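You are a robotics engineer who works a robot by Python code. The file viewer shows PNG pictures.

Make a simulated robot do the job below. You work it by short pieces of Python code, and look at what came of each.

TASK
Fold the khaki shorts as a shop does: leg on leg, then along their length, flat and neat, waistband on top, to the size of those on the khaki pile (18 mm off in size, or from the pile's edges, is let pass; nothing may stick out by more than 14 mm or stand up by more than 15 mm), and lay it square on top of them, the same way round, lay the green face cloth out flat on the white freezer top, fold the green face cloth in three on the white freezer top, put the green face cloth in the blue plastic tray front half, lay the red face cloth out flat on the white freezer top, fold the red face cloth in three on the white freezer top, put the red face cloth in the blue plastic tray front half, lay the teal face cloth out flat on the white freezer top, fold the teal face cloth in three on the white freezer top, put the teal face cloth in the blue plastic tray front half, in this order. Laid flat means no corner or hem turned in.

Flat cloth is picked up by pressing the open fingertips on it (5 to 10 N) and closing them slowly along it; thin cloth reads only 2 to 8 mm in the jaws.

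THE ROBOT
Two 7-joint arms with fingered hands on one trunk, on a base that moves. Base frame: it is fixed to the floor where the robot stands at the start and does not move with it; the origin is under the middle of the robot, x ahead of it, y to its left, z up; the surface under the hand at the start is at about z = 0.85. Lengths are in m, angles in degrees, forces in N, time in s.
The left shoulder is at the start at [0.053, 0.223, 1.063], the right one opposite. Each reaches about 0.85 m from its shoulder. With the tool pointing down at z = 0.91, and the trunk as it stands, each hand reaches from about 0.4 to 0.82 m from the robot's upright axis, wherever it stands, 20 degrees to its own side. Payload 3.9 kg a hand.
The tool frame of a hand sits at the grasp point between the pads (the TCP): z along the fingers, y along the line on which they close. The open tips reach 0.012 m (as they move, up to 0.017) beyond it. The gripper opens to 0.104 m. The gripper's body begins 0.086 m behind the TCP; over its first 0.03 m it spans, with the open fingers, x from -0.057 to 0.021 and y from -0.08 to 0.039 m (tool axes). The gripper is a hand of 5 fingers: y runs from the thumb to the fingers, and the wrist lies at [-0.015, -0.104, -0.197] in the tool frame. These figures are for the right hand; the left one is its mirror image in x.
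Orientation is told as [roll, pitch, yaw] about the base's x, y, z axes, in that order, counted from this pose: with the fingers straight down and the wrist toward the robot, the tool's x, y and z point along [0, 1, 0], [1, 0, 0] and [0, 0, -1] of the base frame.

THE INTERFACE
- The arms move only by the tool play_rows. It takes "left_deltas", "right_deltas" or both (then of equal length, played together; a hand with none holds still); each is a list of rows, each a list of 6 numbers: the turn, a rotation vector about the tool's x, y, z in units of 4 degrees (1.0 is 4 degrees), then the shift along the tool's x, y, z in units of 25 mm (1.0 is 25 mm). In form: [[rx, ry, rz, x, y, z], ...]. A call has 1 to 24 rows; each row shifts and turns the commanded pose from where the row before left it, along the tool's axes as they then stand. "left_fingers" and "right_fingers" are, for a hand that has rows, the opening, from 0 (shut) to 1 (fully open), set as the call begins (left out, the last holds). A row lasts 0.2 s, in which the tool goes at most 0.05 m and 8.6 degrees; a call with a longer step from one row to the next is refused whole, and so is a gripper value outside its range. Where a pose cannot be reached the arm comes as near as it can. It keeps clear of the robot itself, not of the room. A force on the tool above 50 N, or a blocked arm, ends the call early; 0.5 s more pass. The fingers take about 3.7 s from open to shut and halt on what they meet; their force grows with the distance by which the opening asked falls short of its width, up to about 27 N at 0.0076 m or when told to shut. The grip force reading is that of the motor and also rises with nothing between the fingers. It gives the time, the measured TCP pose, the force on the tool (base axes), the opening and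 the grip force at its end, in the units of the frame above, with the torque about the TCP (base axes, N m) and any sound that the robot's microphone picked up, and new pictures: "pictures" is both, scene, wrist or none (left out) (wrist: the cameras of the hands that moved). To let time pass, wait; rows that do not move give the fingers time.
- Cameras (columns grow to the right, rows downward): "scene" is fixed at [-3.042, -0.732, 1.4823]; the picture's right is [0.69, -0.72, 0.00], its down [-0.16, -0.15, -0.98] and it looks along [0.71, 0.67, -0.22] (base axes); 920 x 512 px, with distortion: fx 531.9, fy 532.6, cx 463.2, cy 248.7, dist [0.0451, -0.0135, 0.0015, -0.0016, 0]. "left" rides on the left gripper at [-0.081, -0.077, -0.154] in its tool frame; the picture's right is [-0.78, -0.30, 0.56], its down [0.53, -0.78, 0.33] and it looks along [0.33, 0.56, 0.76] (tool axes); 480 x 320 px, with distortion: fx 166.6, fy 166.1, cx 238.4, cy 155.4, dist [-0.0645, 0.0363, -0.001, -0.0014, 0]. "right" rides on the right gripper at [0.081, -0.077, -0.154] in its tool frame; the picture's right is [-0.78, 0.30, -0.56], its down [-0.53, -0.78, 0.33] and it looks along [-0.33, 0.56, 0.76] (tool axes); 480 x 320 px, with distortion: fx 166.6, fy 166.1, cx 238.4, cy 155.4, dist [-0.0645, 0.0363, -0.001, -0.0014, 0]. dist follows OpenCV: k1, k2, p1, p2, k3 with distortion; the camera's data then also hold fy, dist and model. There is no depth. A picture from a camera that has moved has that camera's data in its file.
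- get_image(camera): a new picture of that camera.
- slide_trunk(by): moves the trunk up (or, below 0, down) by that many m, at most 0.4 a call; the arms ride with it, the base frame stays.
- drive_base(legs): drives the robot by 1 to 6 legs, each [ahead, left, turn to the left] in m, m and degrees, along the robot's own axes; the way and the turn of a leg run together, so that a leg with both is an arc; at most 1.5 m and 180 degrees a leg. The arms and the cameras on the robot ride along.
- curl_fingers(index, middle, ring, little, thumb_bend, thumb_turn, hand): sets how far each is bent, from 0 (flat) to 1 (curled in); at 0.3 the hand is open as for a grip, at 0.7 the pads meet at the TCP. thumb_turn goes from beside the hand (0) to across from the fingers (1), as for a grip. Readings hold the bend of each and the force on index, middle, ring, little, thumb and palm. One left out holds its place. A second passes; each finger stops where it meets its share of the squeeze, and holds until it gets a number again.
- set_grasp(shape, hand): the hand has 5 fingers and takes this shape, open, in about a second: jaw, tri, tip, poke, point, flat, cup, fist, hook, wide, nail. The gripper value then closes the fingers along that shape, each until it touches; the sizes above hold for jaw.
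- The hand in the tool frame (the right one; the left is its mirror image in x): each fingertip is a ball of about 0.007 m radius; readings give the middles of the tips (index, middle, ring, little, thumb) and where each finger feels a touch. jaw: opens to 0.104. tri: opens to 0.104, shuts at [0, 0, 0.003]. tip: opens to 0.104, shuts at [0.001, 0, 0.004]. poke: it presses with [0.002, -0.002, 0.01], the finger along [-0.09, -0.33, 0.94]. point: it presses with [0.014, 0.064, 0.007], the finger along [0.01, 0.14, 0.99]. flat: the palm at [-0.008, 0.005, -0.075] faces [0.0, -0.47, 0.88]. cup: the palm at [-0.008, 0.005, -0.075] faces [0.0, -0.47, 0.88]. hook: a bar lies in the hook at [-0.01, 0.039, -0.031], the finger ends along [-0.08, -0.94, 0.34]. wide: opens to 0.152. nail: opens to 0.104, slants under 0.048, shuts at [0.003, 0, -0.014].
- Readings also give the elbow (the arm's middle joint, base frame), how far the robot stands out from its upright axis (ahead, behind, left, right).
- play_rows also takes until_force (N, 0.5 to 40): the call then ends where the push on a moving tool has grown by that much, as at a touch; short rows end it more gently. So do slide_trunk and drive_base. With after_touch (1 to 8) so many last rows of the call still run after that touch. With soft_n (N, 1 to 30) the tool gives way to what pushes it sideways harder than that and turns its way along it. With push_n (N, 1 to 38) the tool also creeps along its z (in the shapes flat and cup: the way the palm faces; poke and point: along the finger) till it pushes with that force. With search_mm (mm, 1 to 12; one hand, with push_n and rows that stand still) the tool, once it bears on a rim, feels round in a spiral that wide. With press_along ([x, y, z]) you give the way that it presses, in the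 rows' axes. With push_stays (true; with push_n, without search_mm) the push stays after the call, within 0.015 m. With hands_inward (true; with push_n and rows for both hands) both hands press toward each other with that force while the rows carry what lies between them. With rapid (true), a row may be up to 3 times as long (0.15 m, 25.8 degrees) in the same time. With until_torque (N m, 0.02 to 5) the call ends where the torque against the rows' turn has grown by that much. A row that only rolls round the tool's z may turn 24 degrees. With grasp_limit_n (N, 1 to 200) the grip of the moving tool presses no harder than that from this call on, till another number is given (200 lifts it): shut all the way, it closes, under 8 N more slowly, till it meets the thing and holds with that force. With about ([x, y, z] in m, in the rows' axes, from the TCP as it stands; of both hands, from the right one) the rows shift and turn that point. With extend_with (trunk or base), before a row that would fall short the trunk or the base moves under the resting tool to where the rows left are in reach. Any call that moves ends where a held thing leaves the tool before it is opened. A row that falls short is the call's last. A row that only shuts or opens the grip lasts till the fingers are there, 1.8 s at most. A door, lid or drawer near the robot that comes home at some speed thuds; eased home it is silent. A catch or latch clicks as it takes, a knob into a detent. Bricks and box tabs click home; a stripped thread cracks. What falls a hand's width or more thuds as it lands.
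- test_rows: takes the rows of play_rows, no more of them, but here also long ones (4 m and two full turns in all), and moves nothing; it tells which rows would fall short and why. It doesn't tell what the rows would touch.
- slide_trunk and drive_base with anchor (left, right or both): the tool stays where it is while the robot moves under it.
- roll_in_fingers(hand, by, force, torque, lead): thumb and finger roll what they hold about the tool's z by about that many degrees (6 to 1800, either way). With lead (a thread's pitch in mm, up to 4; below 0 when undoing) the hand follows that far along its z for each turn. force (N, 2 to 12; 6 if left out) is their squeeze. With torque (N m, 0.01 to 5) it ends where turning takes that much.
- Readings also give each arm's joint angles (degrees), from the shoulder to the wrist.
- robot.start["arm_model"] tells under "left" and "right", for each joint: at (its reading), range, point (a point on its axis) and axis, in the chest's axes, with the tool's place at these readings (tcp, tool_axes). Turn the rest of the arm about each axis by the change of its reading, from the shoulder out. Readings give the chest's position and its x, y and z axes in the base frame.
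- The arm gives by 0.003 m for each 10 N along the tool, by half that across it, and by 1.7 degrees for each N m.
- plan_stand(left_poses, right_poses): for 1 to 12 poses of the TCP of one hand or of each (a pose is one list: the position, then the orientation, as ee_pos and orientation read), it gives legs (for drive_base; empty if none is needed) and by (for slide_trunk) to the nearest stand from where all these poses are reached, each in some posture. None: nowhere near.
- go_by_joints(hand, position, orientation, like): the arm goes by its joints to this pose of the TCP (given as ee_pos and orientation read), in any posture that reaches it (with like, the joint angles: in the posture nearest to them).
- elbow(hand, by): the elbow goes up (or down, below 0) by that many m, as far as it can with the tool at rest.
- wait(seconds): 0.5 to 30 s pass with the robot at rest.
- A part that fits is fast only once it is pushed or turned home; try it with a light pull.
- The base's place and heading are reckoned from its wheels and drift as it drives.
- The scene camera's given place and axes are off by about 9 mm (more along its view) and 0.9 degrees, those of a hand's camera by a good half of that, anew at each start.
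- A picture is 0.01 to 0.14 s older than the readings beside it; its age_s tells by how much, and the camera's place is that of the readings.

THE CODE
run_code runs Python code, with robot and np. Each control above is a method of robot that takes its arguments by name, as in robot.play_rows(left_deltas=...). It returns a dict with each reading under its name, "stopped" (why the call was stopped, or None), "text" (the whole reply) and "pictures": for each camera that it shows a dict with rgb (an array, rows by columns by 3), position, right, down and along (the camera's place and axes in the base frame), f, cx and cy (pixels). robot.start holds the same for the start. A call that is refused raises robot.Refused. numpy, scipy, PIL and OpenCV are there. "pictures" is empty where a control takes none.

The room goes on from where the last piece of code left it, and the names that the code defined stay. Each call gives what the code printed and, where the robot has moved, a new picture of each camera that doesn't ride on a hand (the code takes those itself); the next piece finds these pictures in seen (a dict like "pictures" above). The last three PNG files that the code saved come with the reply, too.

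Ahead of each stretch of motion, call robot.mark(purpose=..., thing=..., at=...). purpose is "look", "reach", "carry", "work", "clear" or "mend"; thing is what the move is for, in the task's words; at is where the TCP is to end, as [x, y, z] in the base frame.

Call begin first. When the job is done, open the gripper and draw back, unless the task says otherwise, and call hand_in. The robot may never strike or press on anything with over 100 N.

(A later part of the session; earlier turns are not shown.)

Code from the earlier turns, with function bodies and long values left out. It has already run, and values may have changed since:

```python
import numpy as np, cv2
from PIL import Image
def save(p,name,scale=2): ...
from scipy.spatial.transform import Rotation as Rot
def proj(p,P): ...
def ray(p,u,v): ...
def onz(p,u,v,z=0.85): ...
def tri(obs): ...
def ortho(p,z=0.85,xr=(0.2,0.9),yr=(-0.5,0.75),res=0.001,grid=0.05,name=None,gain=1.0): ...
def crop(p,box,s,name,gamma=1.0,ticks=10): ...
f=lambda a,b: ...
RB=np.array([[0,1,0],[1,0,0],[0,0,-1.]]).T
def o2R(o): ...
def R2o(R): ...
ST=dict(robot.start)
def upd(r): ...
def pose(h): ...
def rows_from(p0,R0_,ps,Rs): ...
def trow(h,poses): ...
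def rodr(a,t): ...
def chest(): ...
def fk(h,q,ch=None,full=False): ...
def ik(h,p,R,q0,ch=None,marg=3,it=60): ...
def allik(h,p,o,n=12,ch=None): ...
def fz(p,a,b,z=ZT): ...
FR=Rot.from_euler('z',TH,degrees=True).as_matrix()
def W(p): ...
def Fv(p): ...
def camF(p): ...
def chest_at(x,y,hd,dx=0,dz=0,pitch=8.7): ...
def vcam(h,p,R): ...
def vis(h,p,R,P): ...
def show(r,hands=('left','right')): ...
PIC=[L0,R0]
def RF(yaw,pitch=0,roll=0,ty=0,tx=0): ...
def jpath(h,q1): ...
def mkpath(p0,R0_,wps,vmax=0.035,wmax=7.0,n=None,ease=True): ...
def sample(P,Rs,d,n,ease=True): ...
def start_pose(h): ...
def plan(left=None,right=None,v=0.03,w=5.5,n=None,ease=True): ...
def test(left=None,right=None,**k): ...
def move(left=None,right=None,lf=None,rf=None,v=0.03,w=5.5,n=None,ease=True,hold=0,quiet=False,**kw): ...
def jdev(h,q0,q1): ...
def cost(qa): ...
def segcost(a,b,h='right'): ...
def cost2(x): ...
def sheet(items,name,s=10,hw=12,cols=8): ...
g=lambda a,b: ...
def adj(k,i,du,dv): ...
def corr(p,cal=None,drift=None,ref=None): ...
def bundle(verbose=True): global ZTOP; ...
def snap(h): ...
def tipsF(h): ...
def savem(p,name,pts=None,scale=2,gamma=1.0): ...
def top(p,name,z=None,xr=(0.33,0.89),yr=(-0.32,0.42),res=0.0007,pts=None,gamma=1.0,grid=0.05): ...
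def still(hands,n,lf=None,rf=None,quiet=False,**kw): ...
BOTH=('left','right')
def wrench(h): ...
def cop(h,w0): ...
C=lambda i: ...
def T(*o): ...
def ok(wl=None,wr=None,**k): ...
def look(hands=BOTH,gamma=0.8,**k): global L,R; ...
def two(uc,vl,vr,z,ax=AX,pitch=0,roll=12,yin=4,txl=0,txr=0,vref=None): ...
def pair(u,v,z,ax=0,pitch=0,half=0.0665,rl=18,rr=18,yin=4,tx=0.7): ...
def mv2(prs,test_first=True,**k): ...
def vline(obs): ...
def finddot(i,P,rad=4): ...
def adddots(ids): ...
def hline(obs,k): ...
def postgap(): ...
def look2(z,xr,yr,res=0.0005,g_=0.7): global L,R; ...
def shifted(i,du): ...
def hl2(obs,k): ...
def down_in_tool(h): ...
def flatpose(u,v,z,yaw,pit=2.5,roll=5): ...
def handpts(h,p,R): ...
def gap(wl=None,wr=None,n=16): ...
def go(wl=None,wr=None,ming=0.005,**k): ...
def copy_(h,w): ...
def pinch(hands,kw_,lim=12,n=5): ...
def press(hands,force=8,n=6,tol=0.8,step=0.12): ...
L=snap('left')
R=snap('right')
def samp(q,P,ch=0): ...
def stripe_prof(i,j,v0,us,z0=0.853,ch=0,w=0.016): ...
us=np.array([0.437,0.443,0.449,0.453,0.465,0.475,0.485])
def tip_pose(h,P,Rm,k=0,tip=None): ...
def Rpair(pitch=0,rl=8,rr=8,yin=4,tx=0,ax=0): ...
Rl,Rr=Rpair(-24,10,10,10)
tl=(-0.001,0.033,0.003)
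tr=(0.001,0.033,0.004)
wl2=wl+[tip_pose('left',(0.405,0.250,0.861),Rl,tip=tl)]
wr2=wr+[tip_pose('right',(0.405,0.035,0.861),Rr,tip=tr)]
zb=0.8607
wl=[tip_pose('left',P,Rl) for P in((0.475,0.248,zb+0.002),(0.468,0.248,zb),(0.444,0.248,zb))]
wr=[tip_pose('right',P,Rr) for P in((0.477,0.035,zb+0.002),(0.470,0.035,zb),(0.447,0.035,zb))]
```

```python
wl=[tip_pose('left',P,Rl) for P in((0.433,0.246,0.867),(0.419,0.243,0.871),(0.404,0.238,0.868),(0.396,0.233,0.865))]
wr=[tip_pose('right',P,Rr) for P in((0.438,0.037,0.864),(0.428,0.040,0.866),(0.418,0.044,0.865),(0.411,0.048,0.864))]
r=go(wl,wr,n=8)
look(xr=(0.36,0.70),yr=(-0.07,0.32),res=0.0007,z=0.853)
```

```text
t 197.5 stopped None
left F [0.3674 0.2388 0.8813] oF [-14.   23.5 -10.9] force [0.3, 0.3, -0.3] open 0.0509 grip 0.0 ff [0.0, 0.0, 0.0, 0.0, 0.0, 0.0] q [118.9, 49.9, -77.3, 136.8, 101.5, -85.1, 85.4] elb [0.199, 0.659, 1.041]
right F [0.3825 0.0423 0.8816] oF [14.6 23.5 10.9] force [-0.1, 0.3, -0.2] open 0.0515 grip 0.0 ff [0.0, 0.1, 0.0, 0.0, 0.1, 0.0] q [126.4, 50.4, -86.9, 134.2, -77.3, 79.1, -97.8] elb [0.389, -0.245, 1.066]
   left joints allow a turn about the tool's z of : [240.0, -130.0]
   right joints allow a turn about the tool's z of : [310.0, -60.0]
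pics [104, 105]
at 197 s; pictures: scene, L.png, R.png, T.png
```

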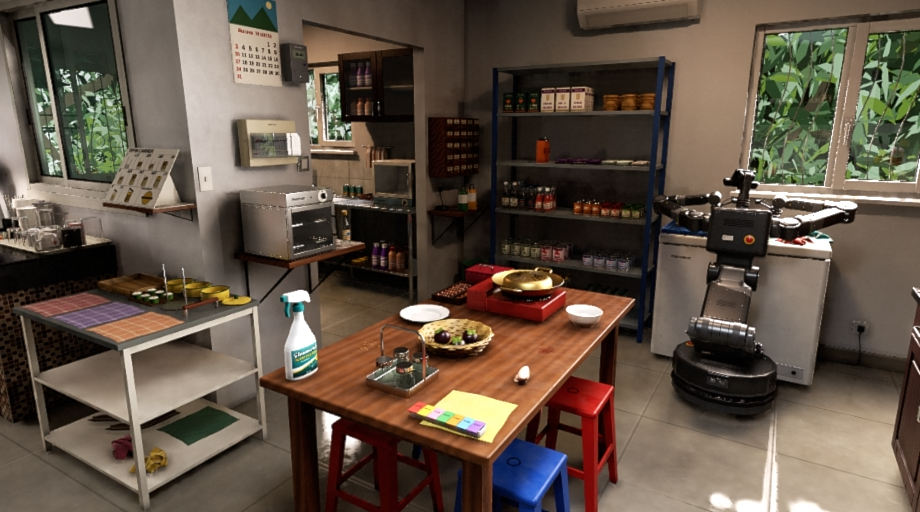

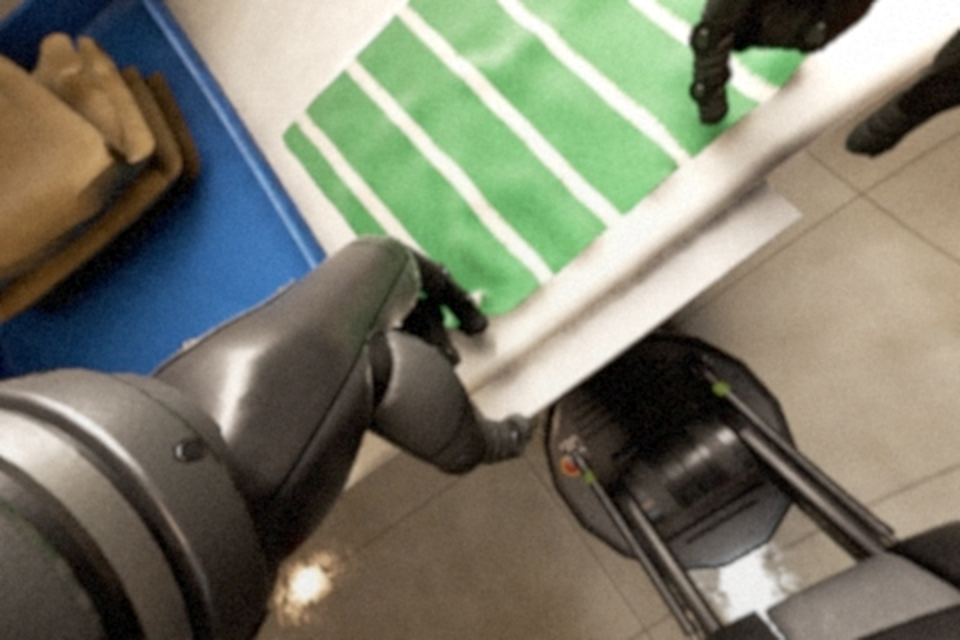

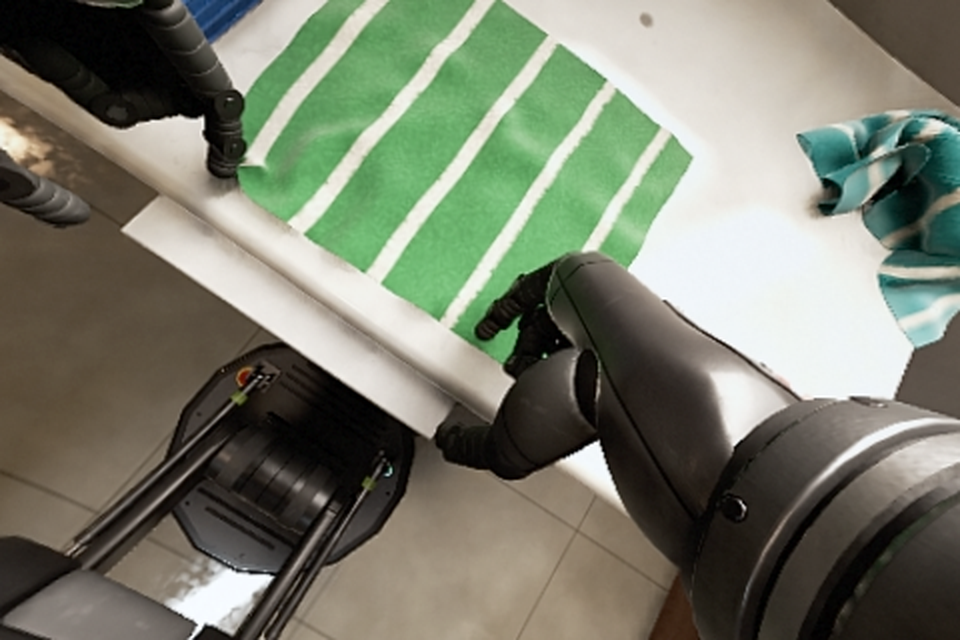

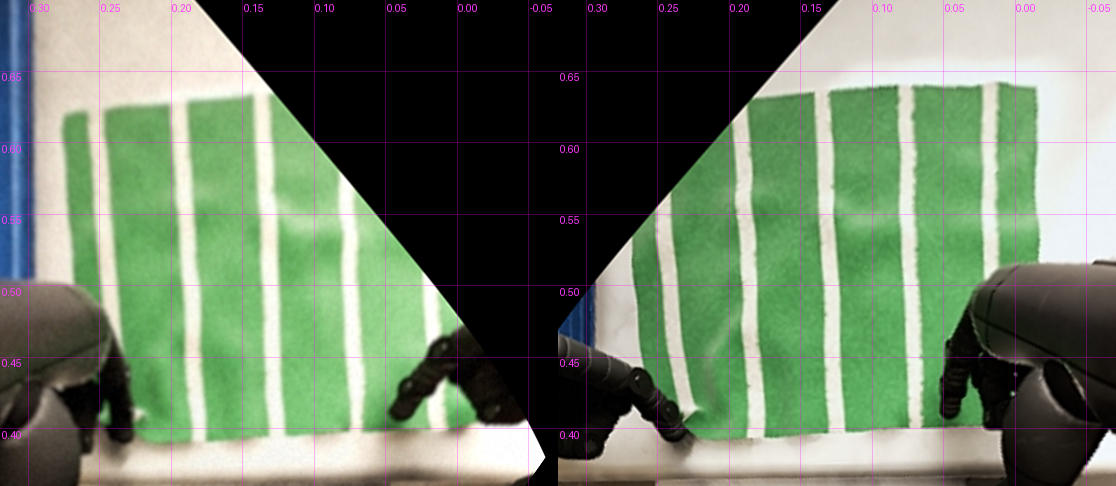

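```python
Rl2,Rr2=Rpair(-18,10,10,10)
wl=[tip_pose('left',(0.396,0.233,0.885),Rl),tip_pose('left',(0.44,0.255,0.905),Rl2)]
wr=[tip_pose('right',(0.413,0.048,0.885),Rr),tip_pose('right',(0.46,0.05,0.91),Rr2)]
robot.mark(purpose='clear',thing='green face cloth',at=[float(x) for x in wl[-1][0]])
r=go(wl,wr,n=5)
look(xr=(0.36,0.70),yr=(-0.07,0.32),res=0.0007,z=0.853)
```

```text
t 199.5 stopped None
left F [0.4108 0.2616 0.9182] oF [-13.5  17.6 -10.4] force [0.5, 0.4, -0.2] open 0.0509 grip 0.1 ff [0.0, 0.0, 0.0, 0.1, 0.1, 0.0] q [120.9, 53.2, -74.0, 130.7, 101.1, -87.7, 76.3] elb [0.181, 0.668, 1.045]
right F [0.4307 0.0436 0.9238] oF [13.  17.7 10.5] force [-0.1, 0.1, -0.3] open 0.0515 grip 0.1 ff [0.1, 0.0, 0.0, 0.0, 0.0, 0.0] q [129.9, 47.9, -85.2, 125.6, -77.9, 81.8, -103.9] elb [0.391, -0.234, 1.082]
   left joints allow a turn about the tool's z of : [220.0, -140.0]
   right joints allow a turn about the tool's z of : [310.0, -50.0]
pics [106, 107]
at 199 s; pictures: scene, L.png, R.png, T.png
```

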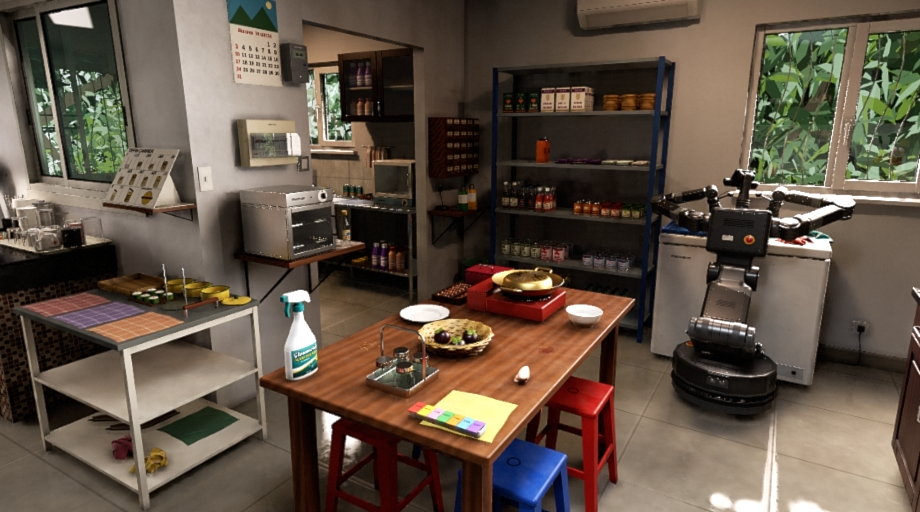

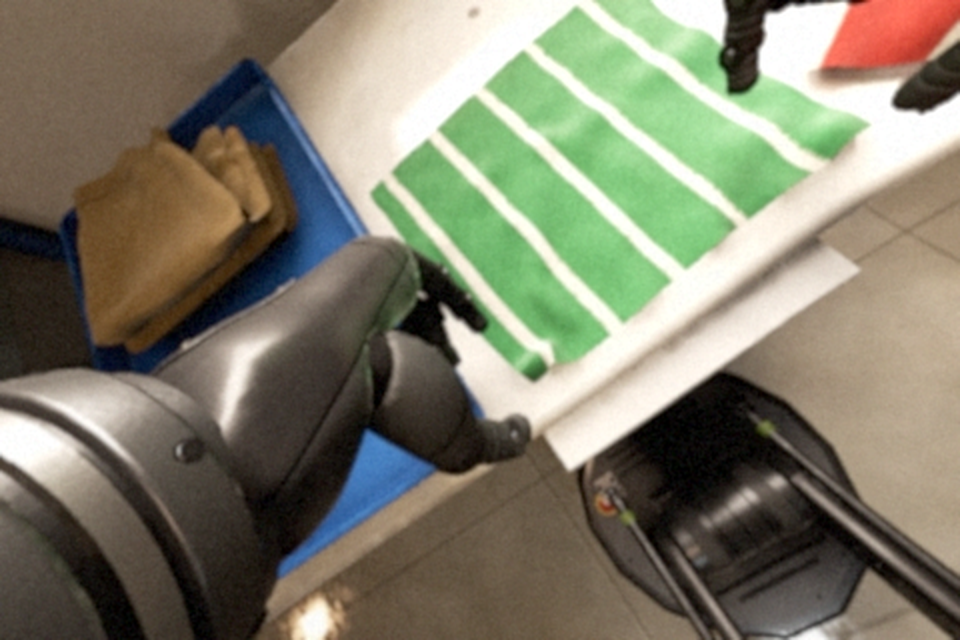

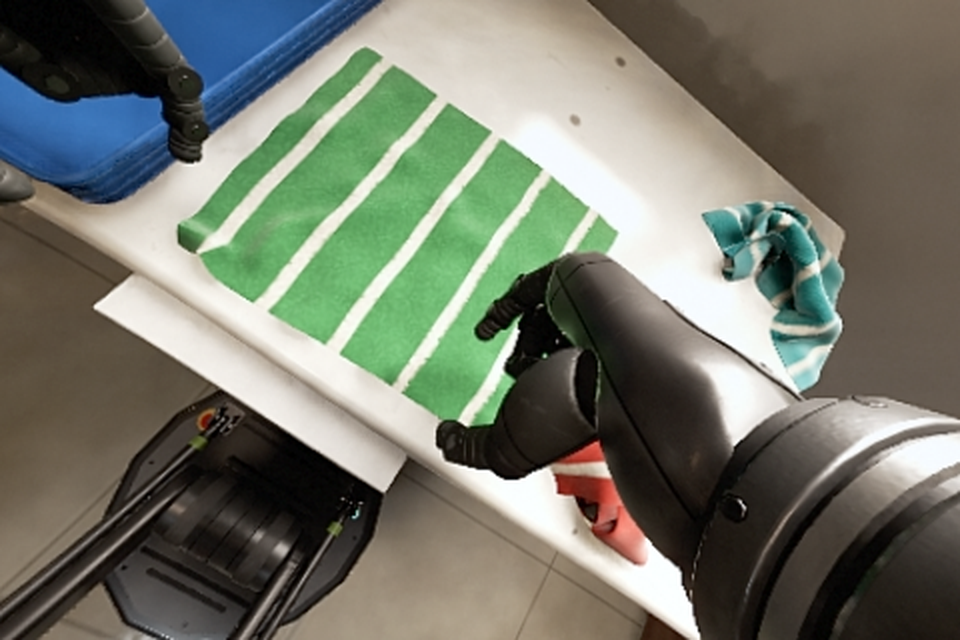

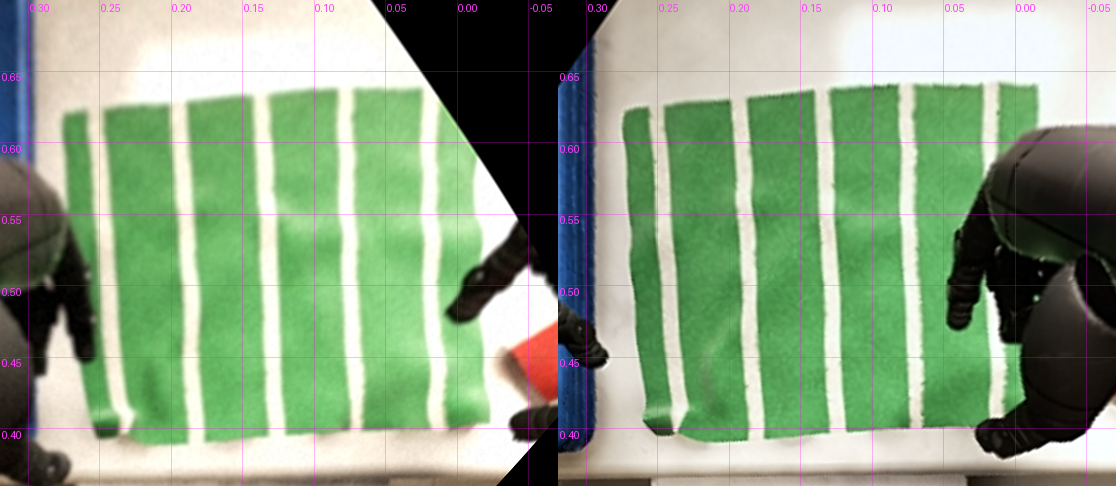

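```python
crop(L,(245,155,305,205),14,'L.png',0.9,ticks=5);crop(R,(75,95,145,160),12,'R.png',0.9,ticks=5)
crop(PIC[105],(95,55,165,125),12,'T.png',0.9,ticks=5)
```

```text
at 199 s; pictures: L.png, R.png, T.png
```

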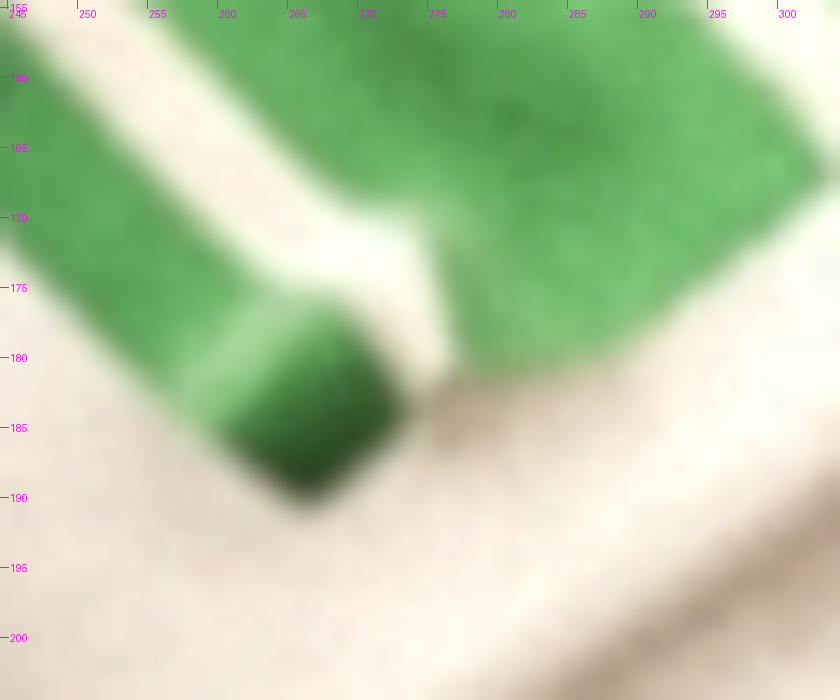

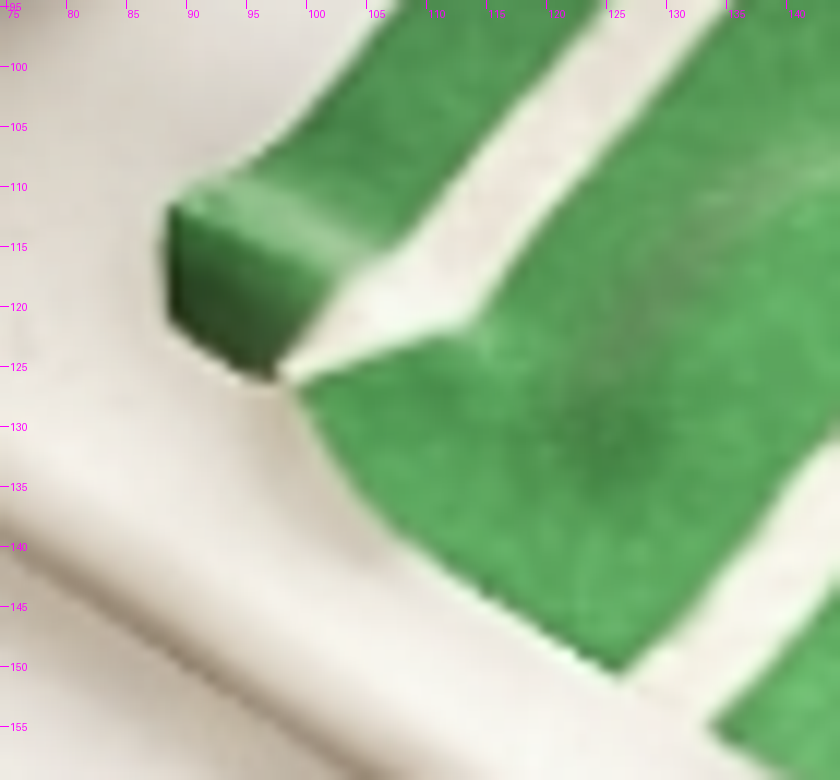

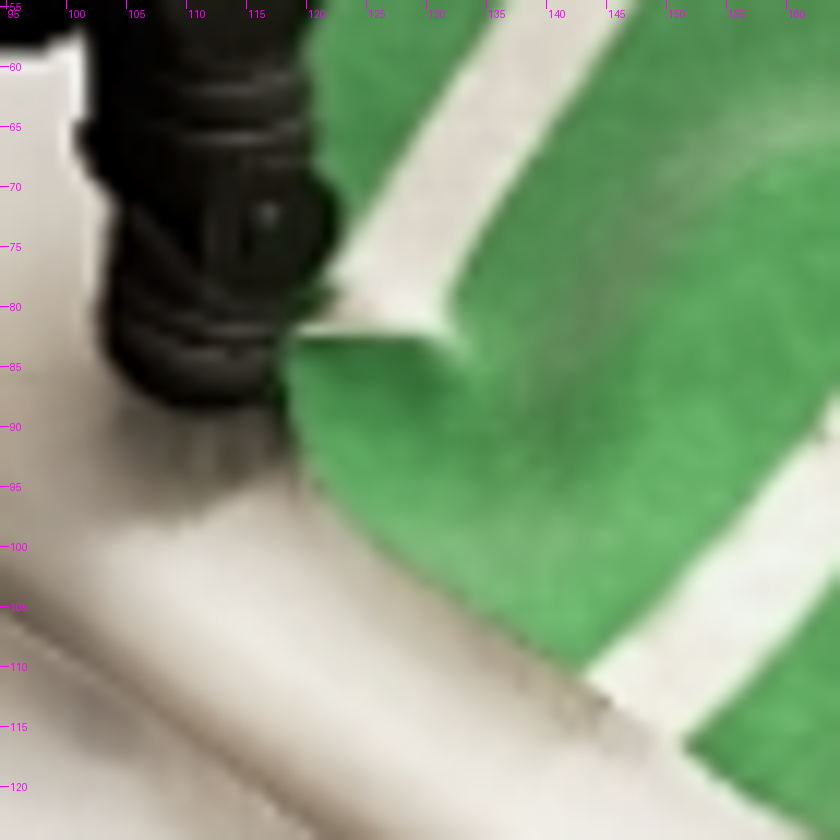

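```python
i,j=106,107
for nm,a,b in(('corner',(266.5,191),(88.5,121)),('ridgeL',(257.5,183),(89,111)),('stripe end',(275,183),(98,126)),('peak',(274,170),(113,121.5)),('hem2',(303,167),(126,151))):
    print(nm,end=' ');T((i,*a),(j,*b))
us=np.arange(0.40,0.63,0.015)
for v0 in(0.243,0.189,0.132,0.073):
    print(v0,np.round((stripe_prof(i,j,v0,us,w=0.022)-0.85)*1000,1))
```

```text
corner [0.3945 0.2524 0.8516] [(-0.6, -0.7), (-0.6, 0.7)]
ridgeL [0.4079 0.2549 0.8626] [(0.5, 0.5), (0.4, -0.6)]
stripe end [0.3965 0.2356 0.8573] [(-0.6, -0.7), (-0.6, 0.8)]
peak [0.4125 0.2259 0.8581] [(-0.9, -0.9), (-0.7, 1.0)]
hem2 [0.3916 0.1897 0.8475] [(-0.1, -0.1), (-0.1, 0.1)]
0.243 [12.8  3.6  4.7  6.3  0.6 -0.2  0.1 -0.7  0.2  1.8 -0.2 -1.  -1.3 -1.4 -1.5 -0.2]
0.189 [ 0.4 -0.7 -0.5 -0.1  2.   3.7  3.3  1.6  0.3  0.   1.6  1.4 -1.3 -1.3 -1.4 -0.8]
0.132 [-0.5 -0.7 -0.3  0.2  0.3 -0.5 -1.1 -1.2 -0.2  1.2  4.4 -0.3 -0.1 -1.2 -1.2 -1.1]
0.073 [ 0.3  1.8  1.1 -0.1 -1.  -1.3 -1.5 -1.5  0.1  1.6 -0.1 -0.7 -0.8 -1.8 -1.4 -0.2]
at 199 s; pictures: none, as the robot has not moved
```

```python
wl=[tip_pose('left',P,Rl2) for P in((0.413,0.247,0.882),(0.410,0.247,0.870),(0.407,0.248,0.8590))]
robot.mark(purpose='work',thing='green face cloth',at=[float(x) for x in wl[-1][0]])
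r=go(wl,None,n=6,hold=1)
print(tipsF('left')[0])
wl=[tip_pose('left',P,Rl2) for P in((0.407,0.248,0.875),(0.43,0.25,0.915))]
robot.mark(purpose='clear',thing='green face cloth',at=[float(x) for x in wl[-1][0]])
r=go(wl,None,n=4,hold=2,quiet=True)
look(xr=(0.36,0.70),yr=(-0.07,0.32),res=0.0007,z=0.852)
crop(R,(75,95,145,160),12,'R.png',0.9,ticks=5)
```

```text
t 201.1 stopped None
left F [0.3775 0.2543 0.8731] oF [-13.2  18.  -10.3] force [0.2, 0.4, -0.1] open 0.0509 grip 0.0 ff [0.1, 0.1, 0.0, 0.0, 0.1, 0.0] q [118.2, 54.3, -77.7, 140.3, 95.7, -83.7, 83.9] elb [0.179, 0.671, 1.034]
   left joints allow a turn about the tool's z of : [240.0, -140.0]
[0.4071 0.2483 0.8592]
pics [108, 109]
at 202 s; pictures: scene, L.png, T.png, R.png
```

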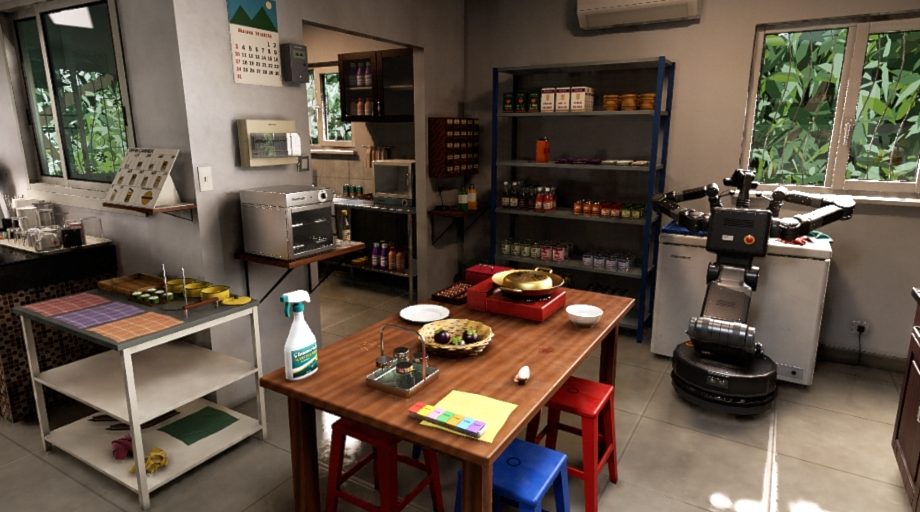

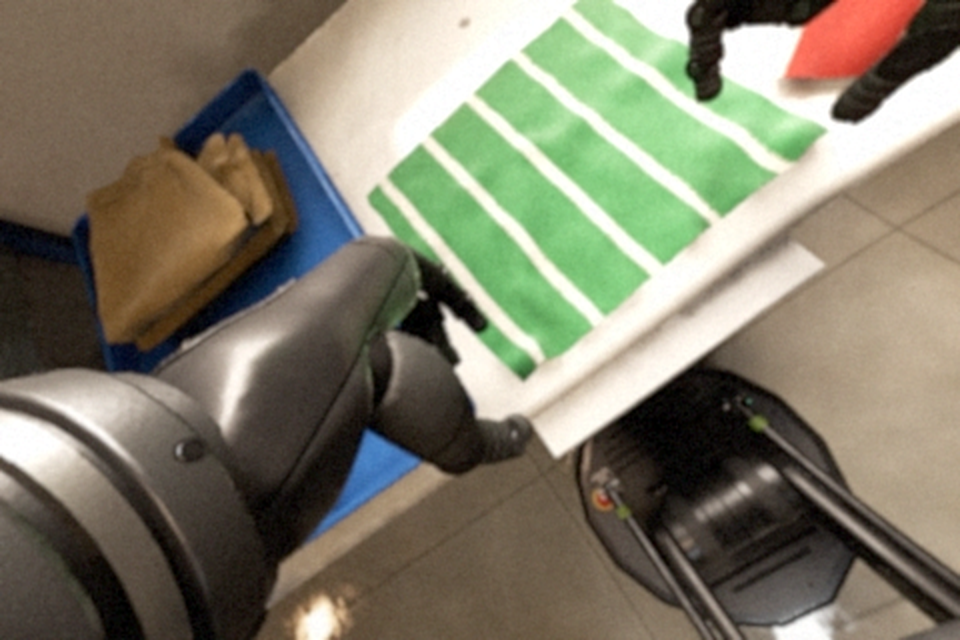

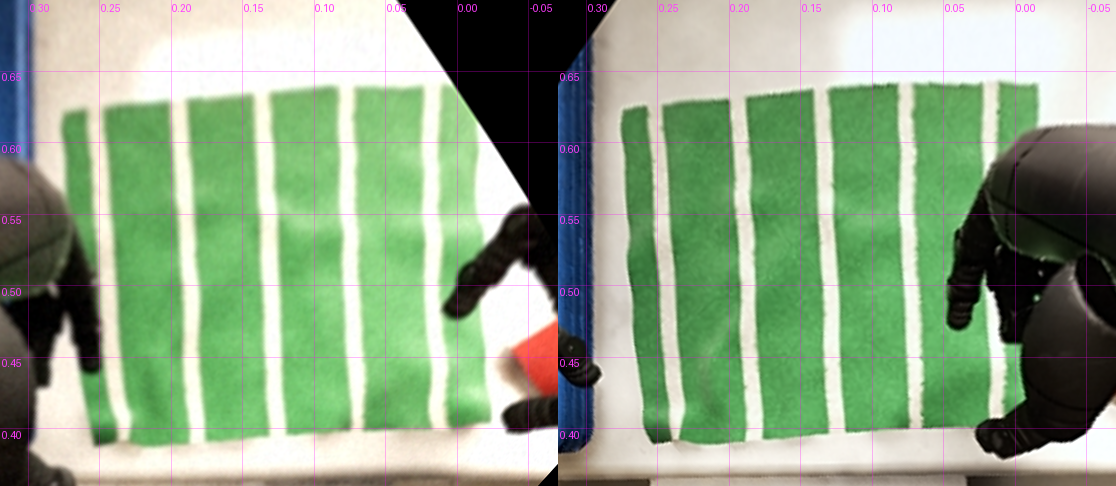

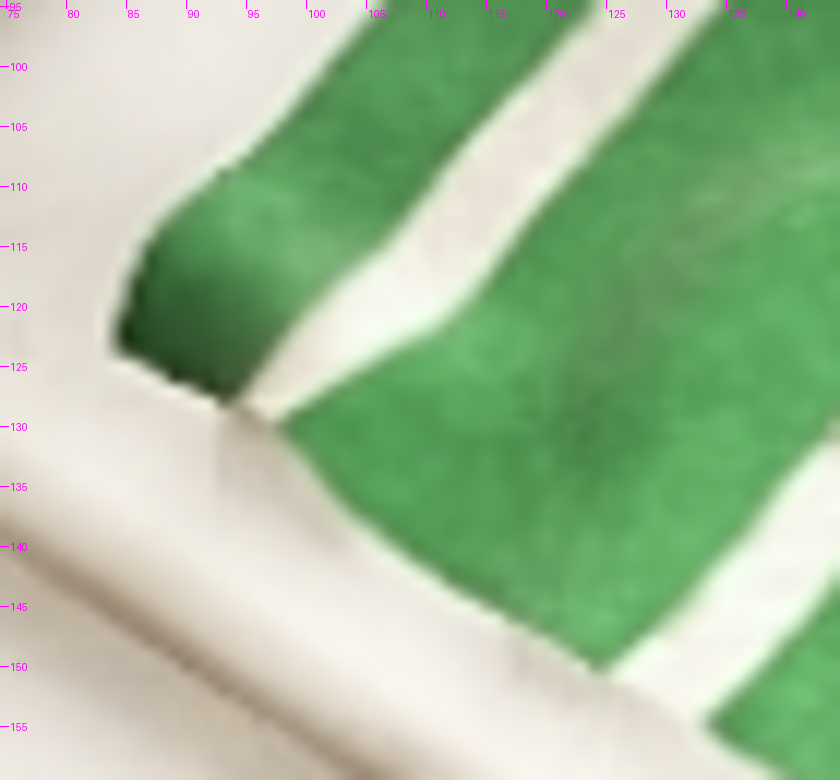

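```python
def Rh(h,yaw,pitch=0,out=0,tx=None):
    "yaw in F; pitch + = fingers forward (about tool x); out = wrist leans outward"
    s=1 if h=='left' else -1
    if tx is None: tx=(-0.3+out*0.055) if h=='left' else (0.0+out*0.04)
    return FR@Rot.from_euler('z',yaw,degrees=True).as_matrix()@Rot.from_euler('y',-pitch,degrees=True).as_matrix()@Rot.from_euler('x',-s*out,degrees=True).as_matrix()@RB@Rot.from_euler('x',tx,degrees=True).as_matrix()
def HP(h,p,yaw,pitch=0,out=0,tx=None): return (W(p),Rh(h,yaw,pitch,out,tx))
def test2(wl,wr):
    print('gap',gap(wl,wr),'ok',ok(wl,wr))
for nm,(vl0,vr0,vl1,vr1) in dict(L2R=(0.179,0.163,-0.013,-0.020),R2L=(0.081,0.070,0.273,0.255)).items():
  for yl,yr_,ol,orr in((-85,-75,8,14),(-75,-70,5,15)):
    wl=[HP('left',(0.55,(0.25+vl0)/2,0.93),-45,-5,8),HP('left',(0.615,vl0,0.90),yl,0,ol),HP('left',(0.615,vl0,0.865),yl,0,ol),HP('left',(0.62,(vl0+vl1)/2,0.95),yl,0,ol),HP('left',(0.625,vl1,0.875),yl,0,ol)]
    wr=[HP('right',(0.42,0.05,0.92),-30,-10,12),HP('right',(0.409,vr0,0.90),yr_,0,orr),HP('right',(0.409,vr0,0.865),yr_,0,orr),HP('right',(0.414,(vr0+vr1)/2,0.95),yr_,0,orr),HP('right',(0.418,vr1,0.875),yr_,0,orr)]
    print(nm,yl,yr_);test2(wl,wr)
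```

```text
L2R -85 -75
gap 0.045 ok True
L2R -75 -70
gap 0.039 ok True
R2L -85 -75
right hand would fall short: row 24 (row 24: the arm would meet the robot's body; short by 0.042 m and 0.0 degrees; the last pose is in reach with the trunk moved by 0.15 m; with extend_with the robot looks for a place from which the rows are in reach)
left 
gap 0.014 ok False
R2L -75 -70
right hand would fall short: row 24 (row 24: the arm would meet the robot's body; short by 0.03 m and 0.0 degrees; the last pose is in reach with the trunk moved by 0.15 m; with extend_with the robot looks for a place from which the rows are in reach)
left 
gap 0.014 ok False
at 202 s; pictures: scene
```

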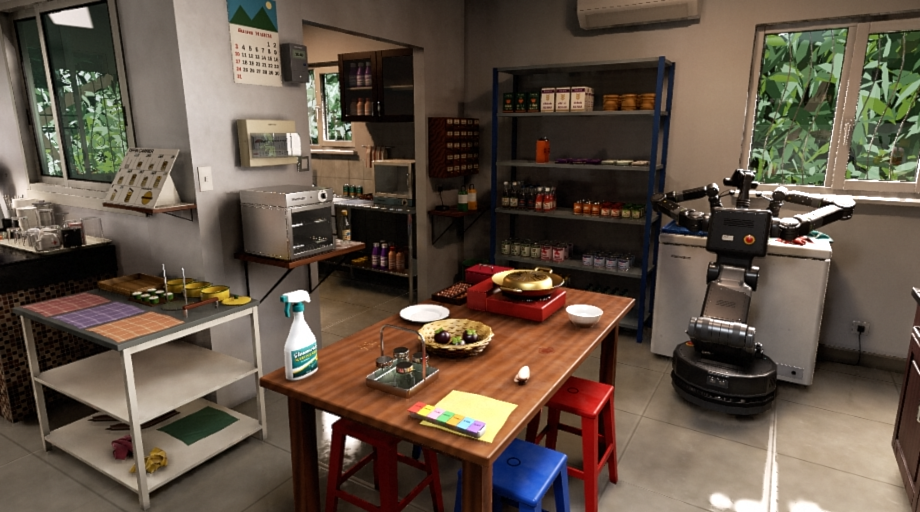

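```python
YL,YR,OL,OR=-85,-78,8,13
wl=[HP('left',(0.53,0.225,0.93),-45,-5,8),HP('left',(0.608,0.182,0.90),YL+5,0,OL),HP('left',(0.615,0.179,0.879),YL,0,OL)]
wr=[HP('right',(0.42,0.08,0.925),-32,-8,12),HP('right',(0.410,0.155,0.90),YR+5,0,OR),HP('right',(0.410,0.163,0.879),YR,0,OR)]
robot.mark(purpose='reach',thing='green face cloth',at=[float(x) for x in wr[-1][0]])
r=go(wl,wr,lf=0.24,rf=0.24,n=16)
for h in BOTH:print(np.round(tipsF(h)[[0,4]],4))
look(xr=(0.36,0.70),yr=(-0.07,0.32),res=0.0007,z=0.852)
```

```text
t 206.7 stopped None
left F [0.6167 0.1789 0.8772] oF [ -8.3   0.  -85. ] force [0.3, 0.5, -0.1] open 0.0262 grip 0.0 ff [0.0, 0.1, 0.0, 0.0, 0.0, 0.0] q [103.4, 22.8, -69.2, 68.9, 109.7, -83.3, -35.1] elb [0.316, 0.553, 0.982]
right F [0.4101 0.164  0.8789] oF [ 13.    0.3 -78.1] force [0.0, 0.1, -0.4] open 0.023 grip 0.0 ff [0.0, 0.1, 0.0, 0.0, 0.1, 0.0] q [139.6, -5.9, -98.7, 107.7, -68.0, 107.5, 8.1] elb [0.385, 0.054, 1.165]
   left joints allow a turn about the tool's z of : [50.0, -160.0]
   right joints allow a turn about the tool's z of : [200.0, -160.0]
[[0.6172 0.1596 0.8735]
 [0.6142 0.1987 0.875 ]]
[[0.4148 0.1463 0.8746]
 [0.4068 0.1844 0.876 ]]
pics [110, 111]
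at 207 s; pictures: scene, L.png, R.png, T.png
```

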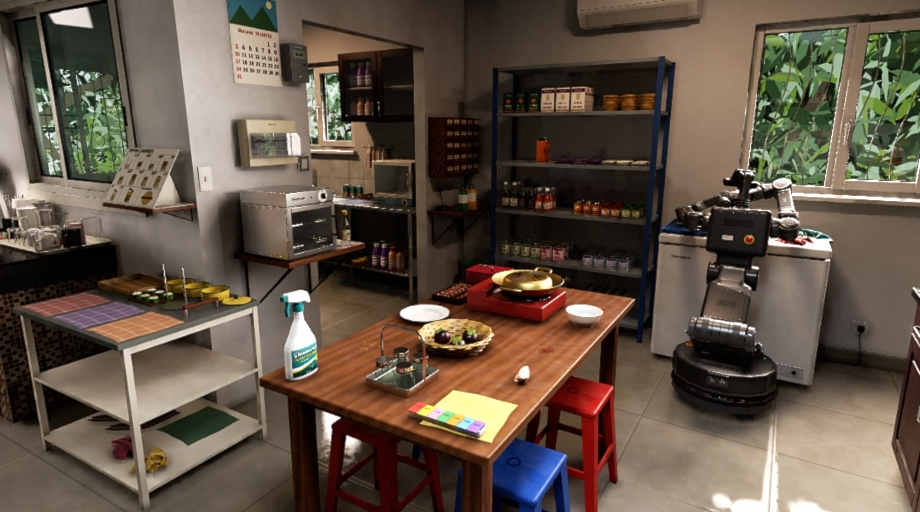

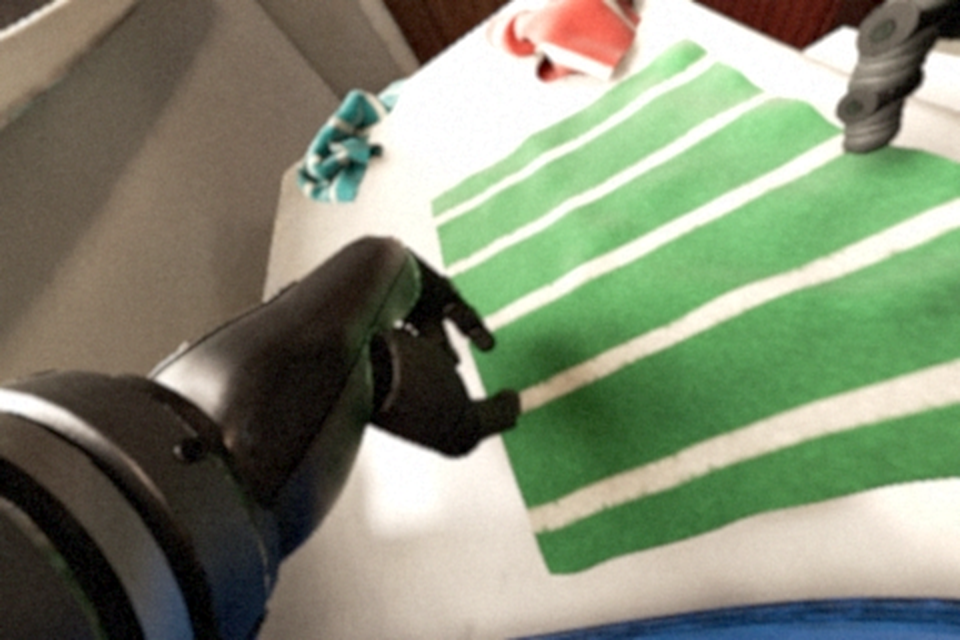

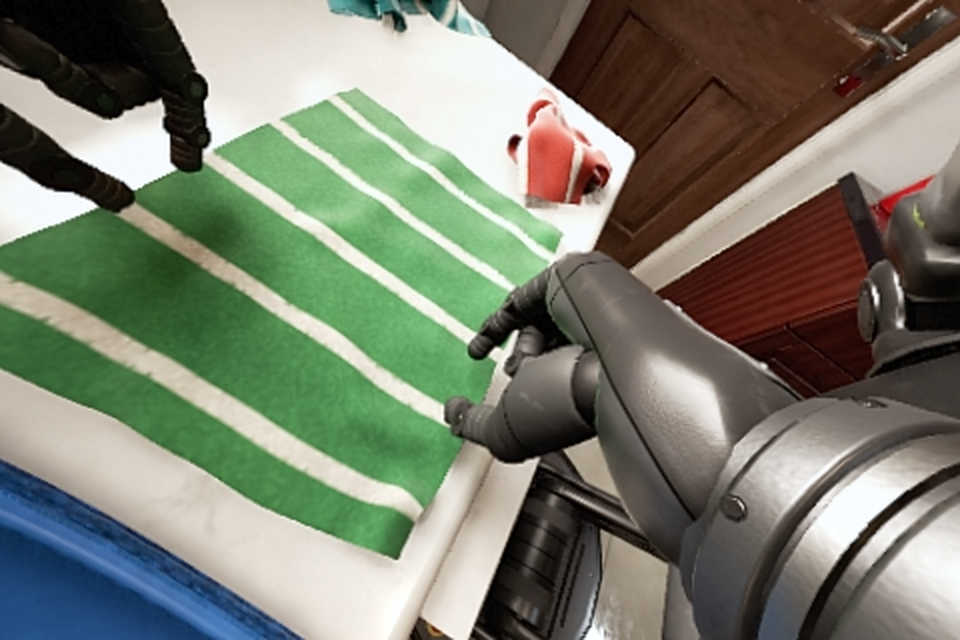

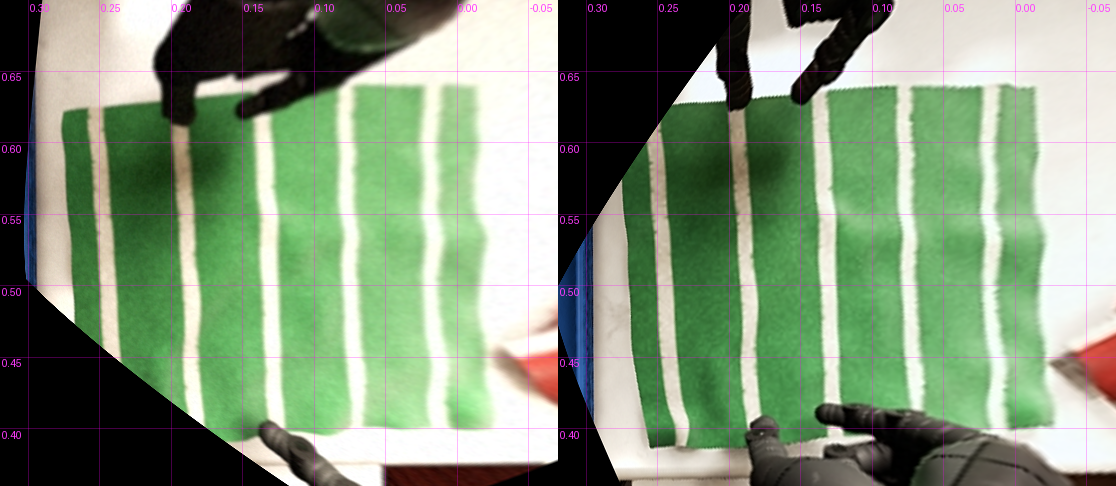

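```python
r=go([HP('left',(0.614,0.179,0.869),YL,0,OL)],[HP('right',(0.410,0.163,0.869),YR,0,OR)],n=2,quiet=True)
kwB=press(BOTH,7)
for h in BOTH:print(np.round(tipsF(h)[[0,4]],4))
```

```text
{'left': ([-22.7, 8.9], np.float64(19.6), 0.8625), 'right': ([13.2, 7.0], np.float64(19.5), 0.862)}
{'left': ([-4.2, 5.8], np.float64(19.6), 0.8623), 'right': ([28.6, 5.7], np.float64(19.3), 0.8616)}
{'left': ([0.0, 1.5], np.float64(20.0), 0.8629), 'right': ([8.6, 7.0], np.float64(21.3), 0.862)}
[[0.6135 0.1581 0.859 ]
 [0.6091 0.1979 0.8607]]
[[0.4179 0.1458 0.858 ]
 [0.4087 0.1873 0.8585]]
at 212 s; pictures: scene
```

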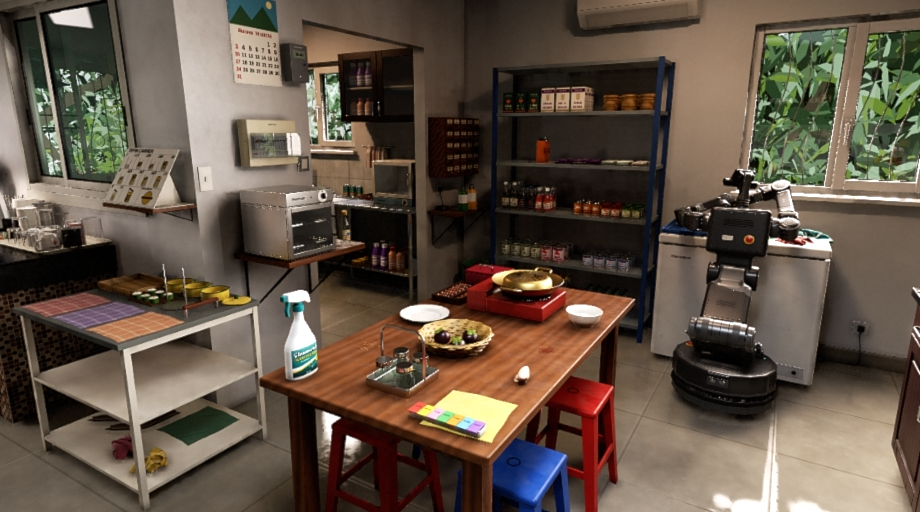

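```python
print(ST['left_wrist_force'],ST['right_wrist_force'])
r=still(BOTH,3,quiet=True,**kwB)
print({h:(ST[h+'_wrist_force'],ST[h+'_ft_torque']) for h in BOTH},r.get('left_mean force'),r.get('right_mean force'))
if ST['left_wrist_force'][2]>4 and ST['right_wrist_force'][2]>4:
    pinch(BOTH,kwB,12)
look(xr=(0.36,0.70),yr=(-0.07,0.32),res=0.0007,z=0.852)
```

```text
[0.1, 0.5, 1.3] [0.0, 0.7, 7.5]
{'left': ([0.2, 0.6, 8.7], [-0.05, 0.05, -0.05]), 'right': ([0.5, 1.2, 7.2], [-0.22, -0.08, -0.01])} [0.55, 0.81, 6.39] [-0.22, 1.56, 7.98]
t 216.2 stopped None
left F [0.6109 0.1781 0.8626] oF [ -7.8   0.2 -85. ] force [-0.1, 1.4, 6.4] open 0.0 grip 11.8 ff [0.1, 0.1, 0.1, 0.0, 0.0, 0.0] q [101.6, 23.7, -69.2, 71.6, 108.2, -81.8, -34.4] elb [0.313, 0.558, 0.972]
right F [0.4118 0.1646 0.8623] oF [ 13.    0.7 -77.6] force [-0.9, 1.1, 7.1] open 0.0 grip 12.1 ff [0.1, 0.0, 0.1, 0.0, 1.8, 0.0] q [137.7, -6.2, -100.2, 108.4, -70.1, 105.8, 8.7] elb [0.39, 0.057, 1.155]
   left_mean force : [-0.14, 1.35, 6.56]
   right_mean force : [-0.67, 1.04, 7.01]
   right_touch : [None, None, None, None, [-0.0059, -0.0111, 0.0118]]
   left joints allow a turn about the tool's z of : [50.0, -160.0]
   right joints allow a turn about the tool's z of : [200.0, -160.0]
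left tips apart 0.0117
right tips apart 0.0126
pics [112, 113]
at 216 s; pictures: scene, L.png, R.png, T.png
```

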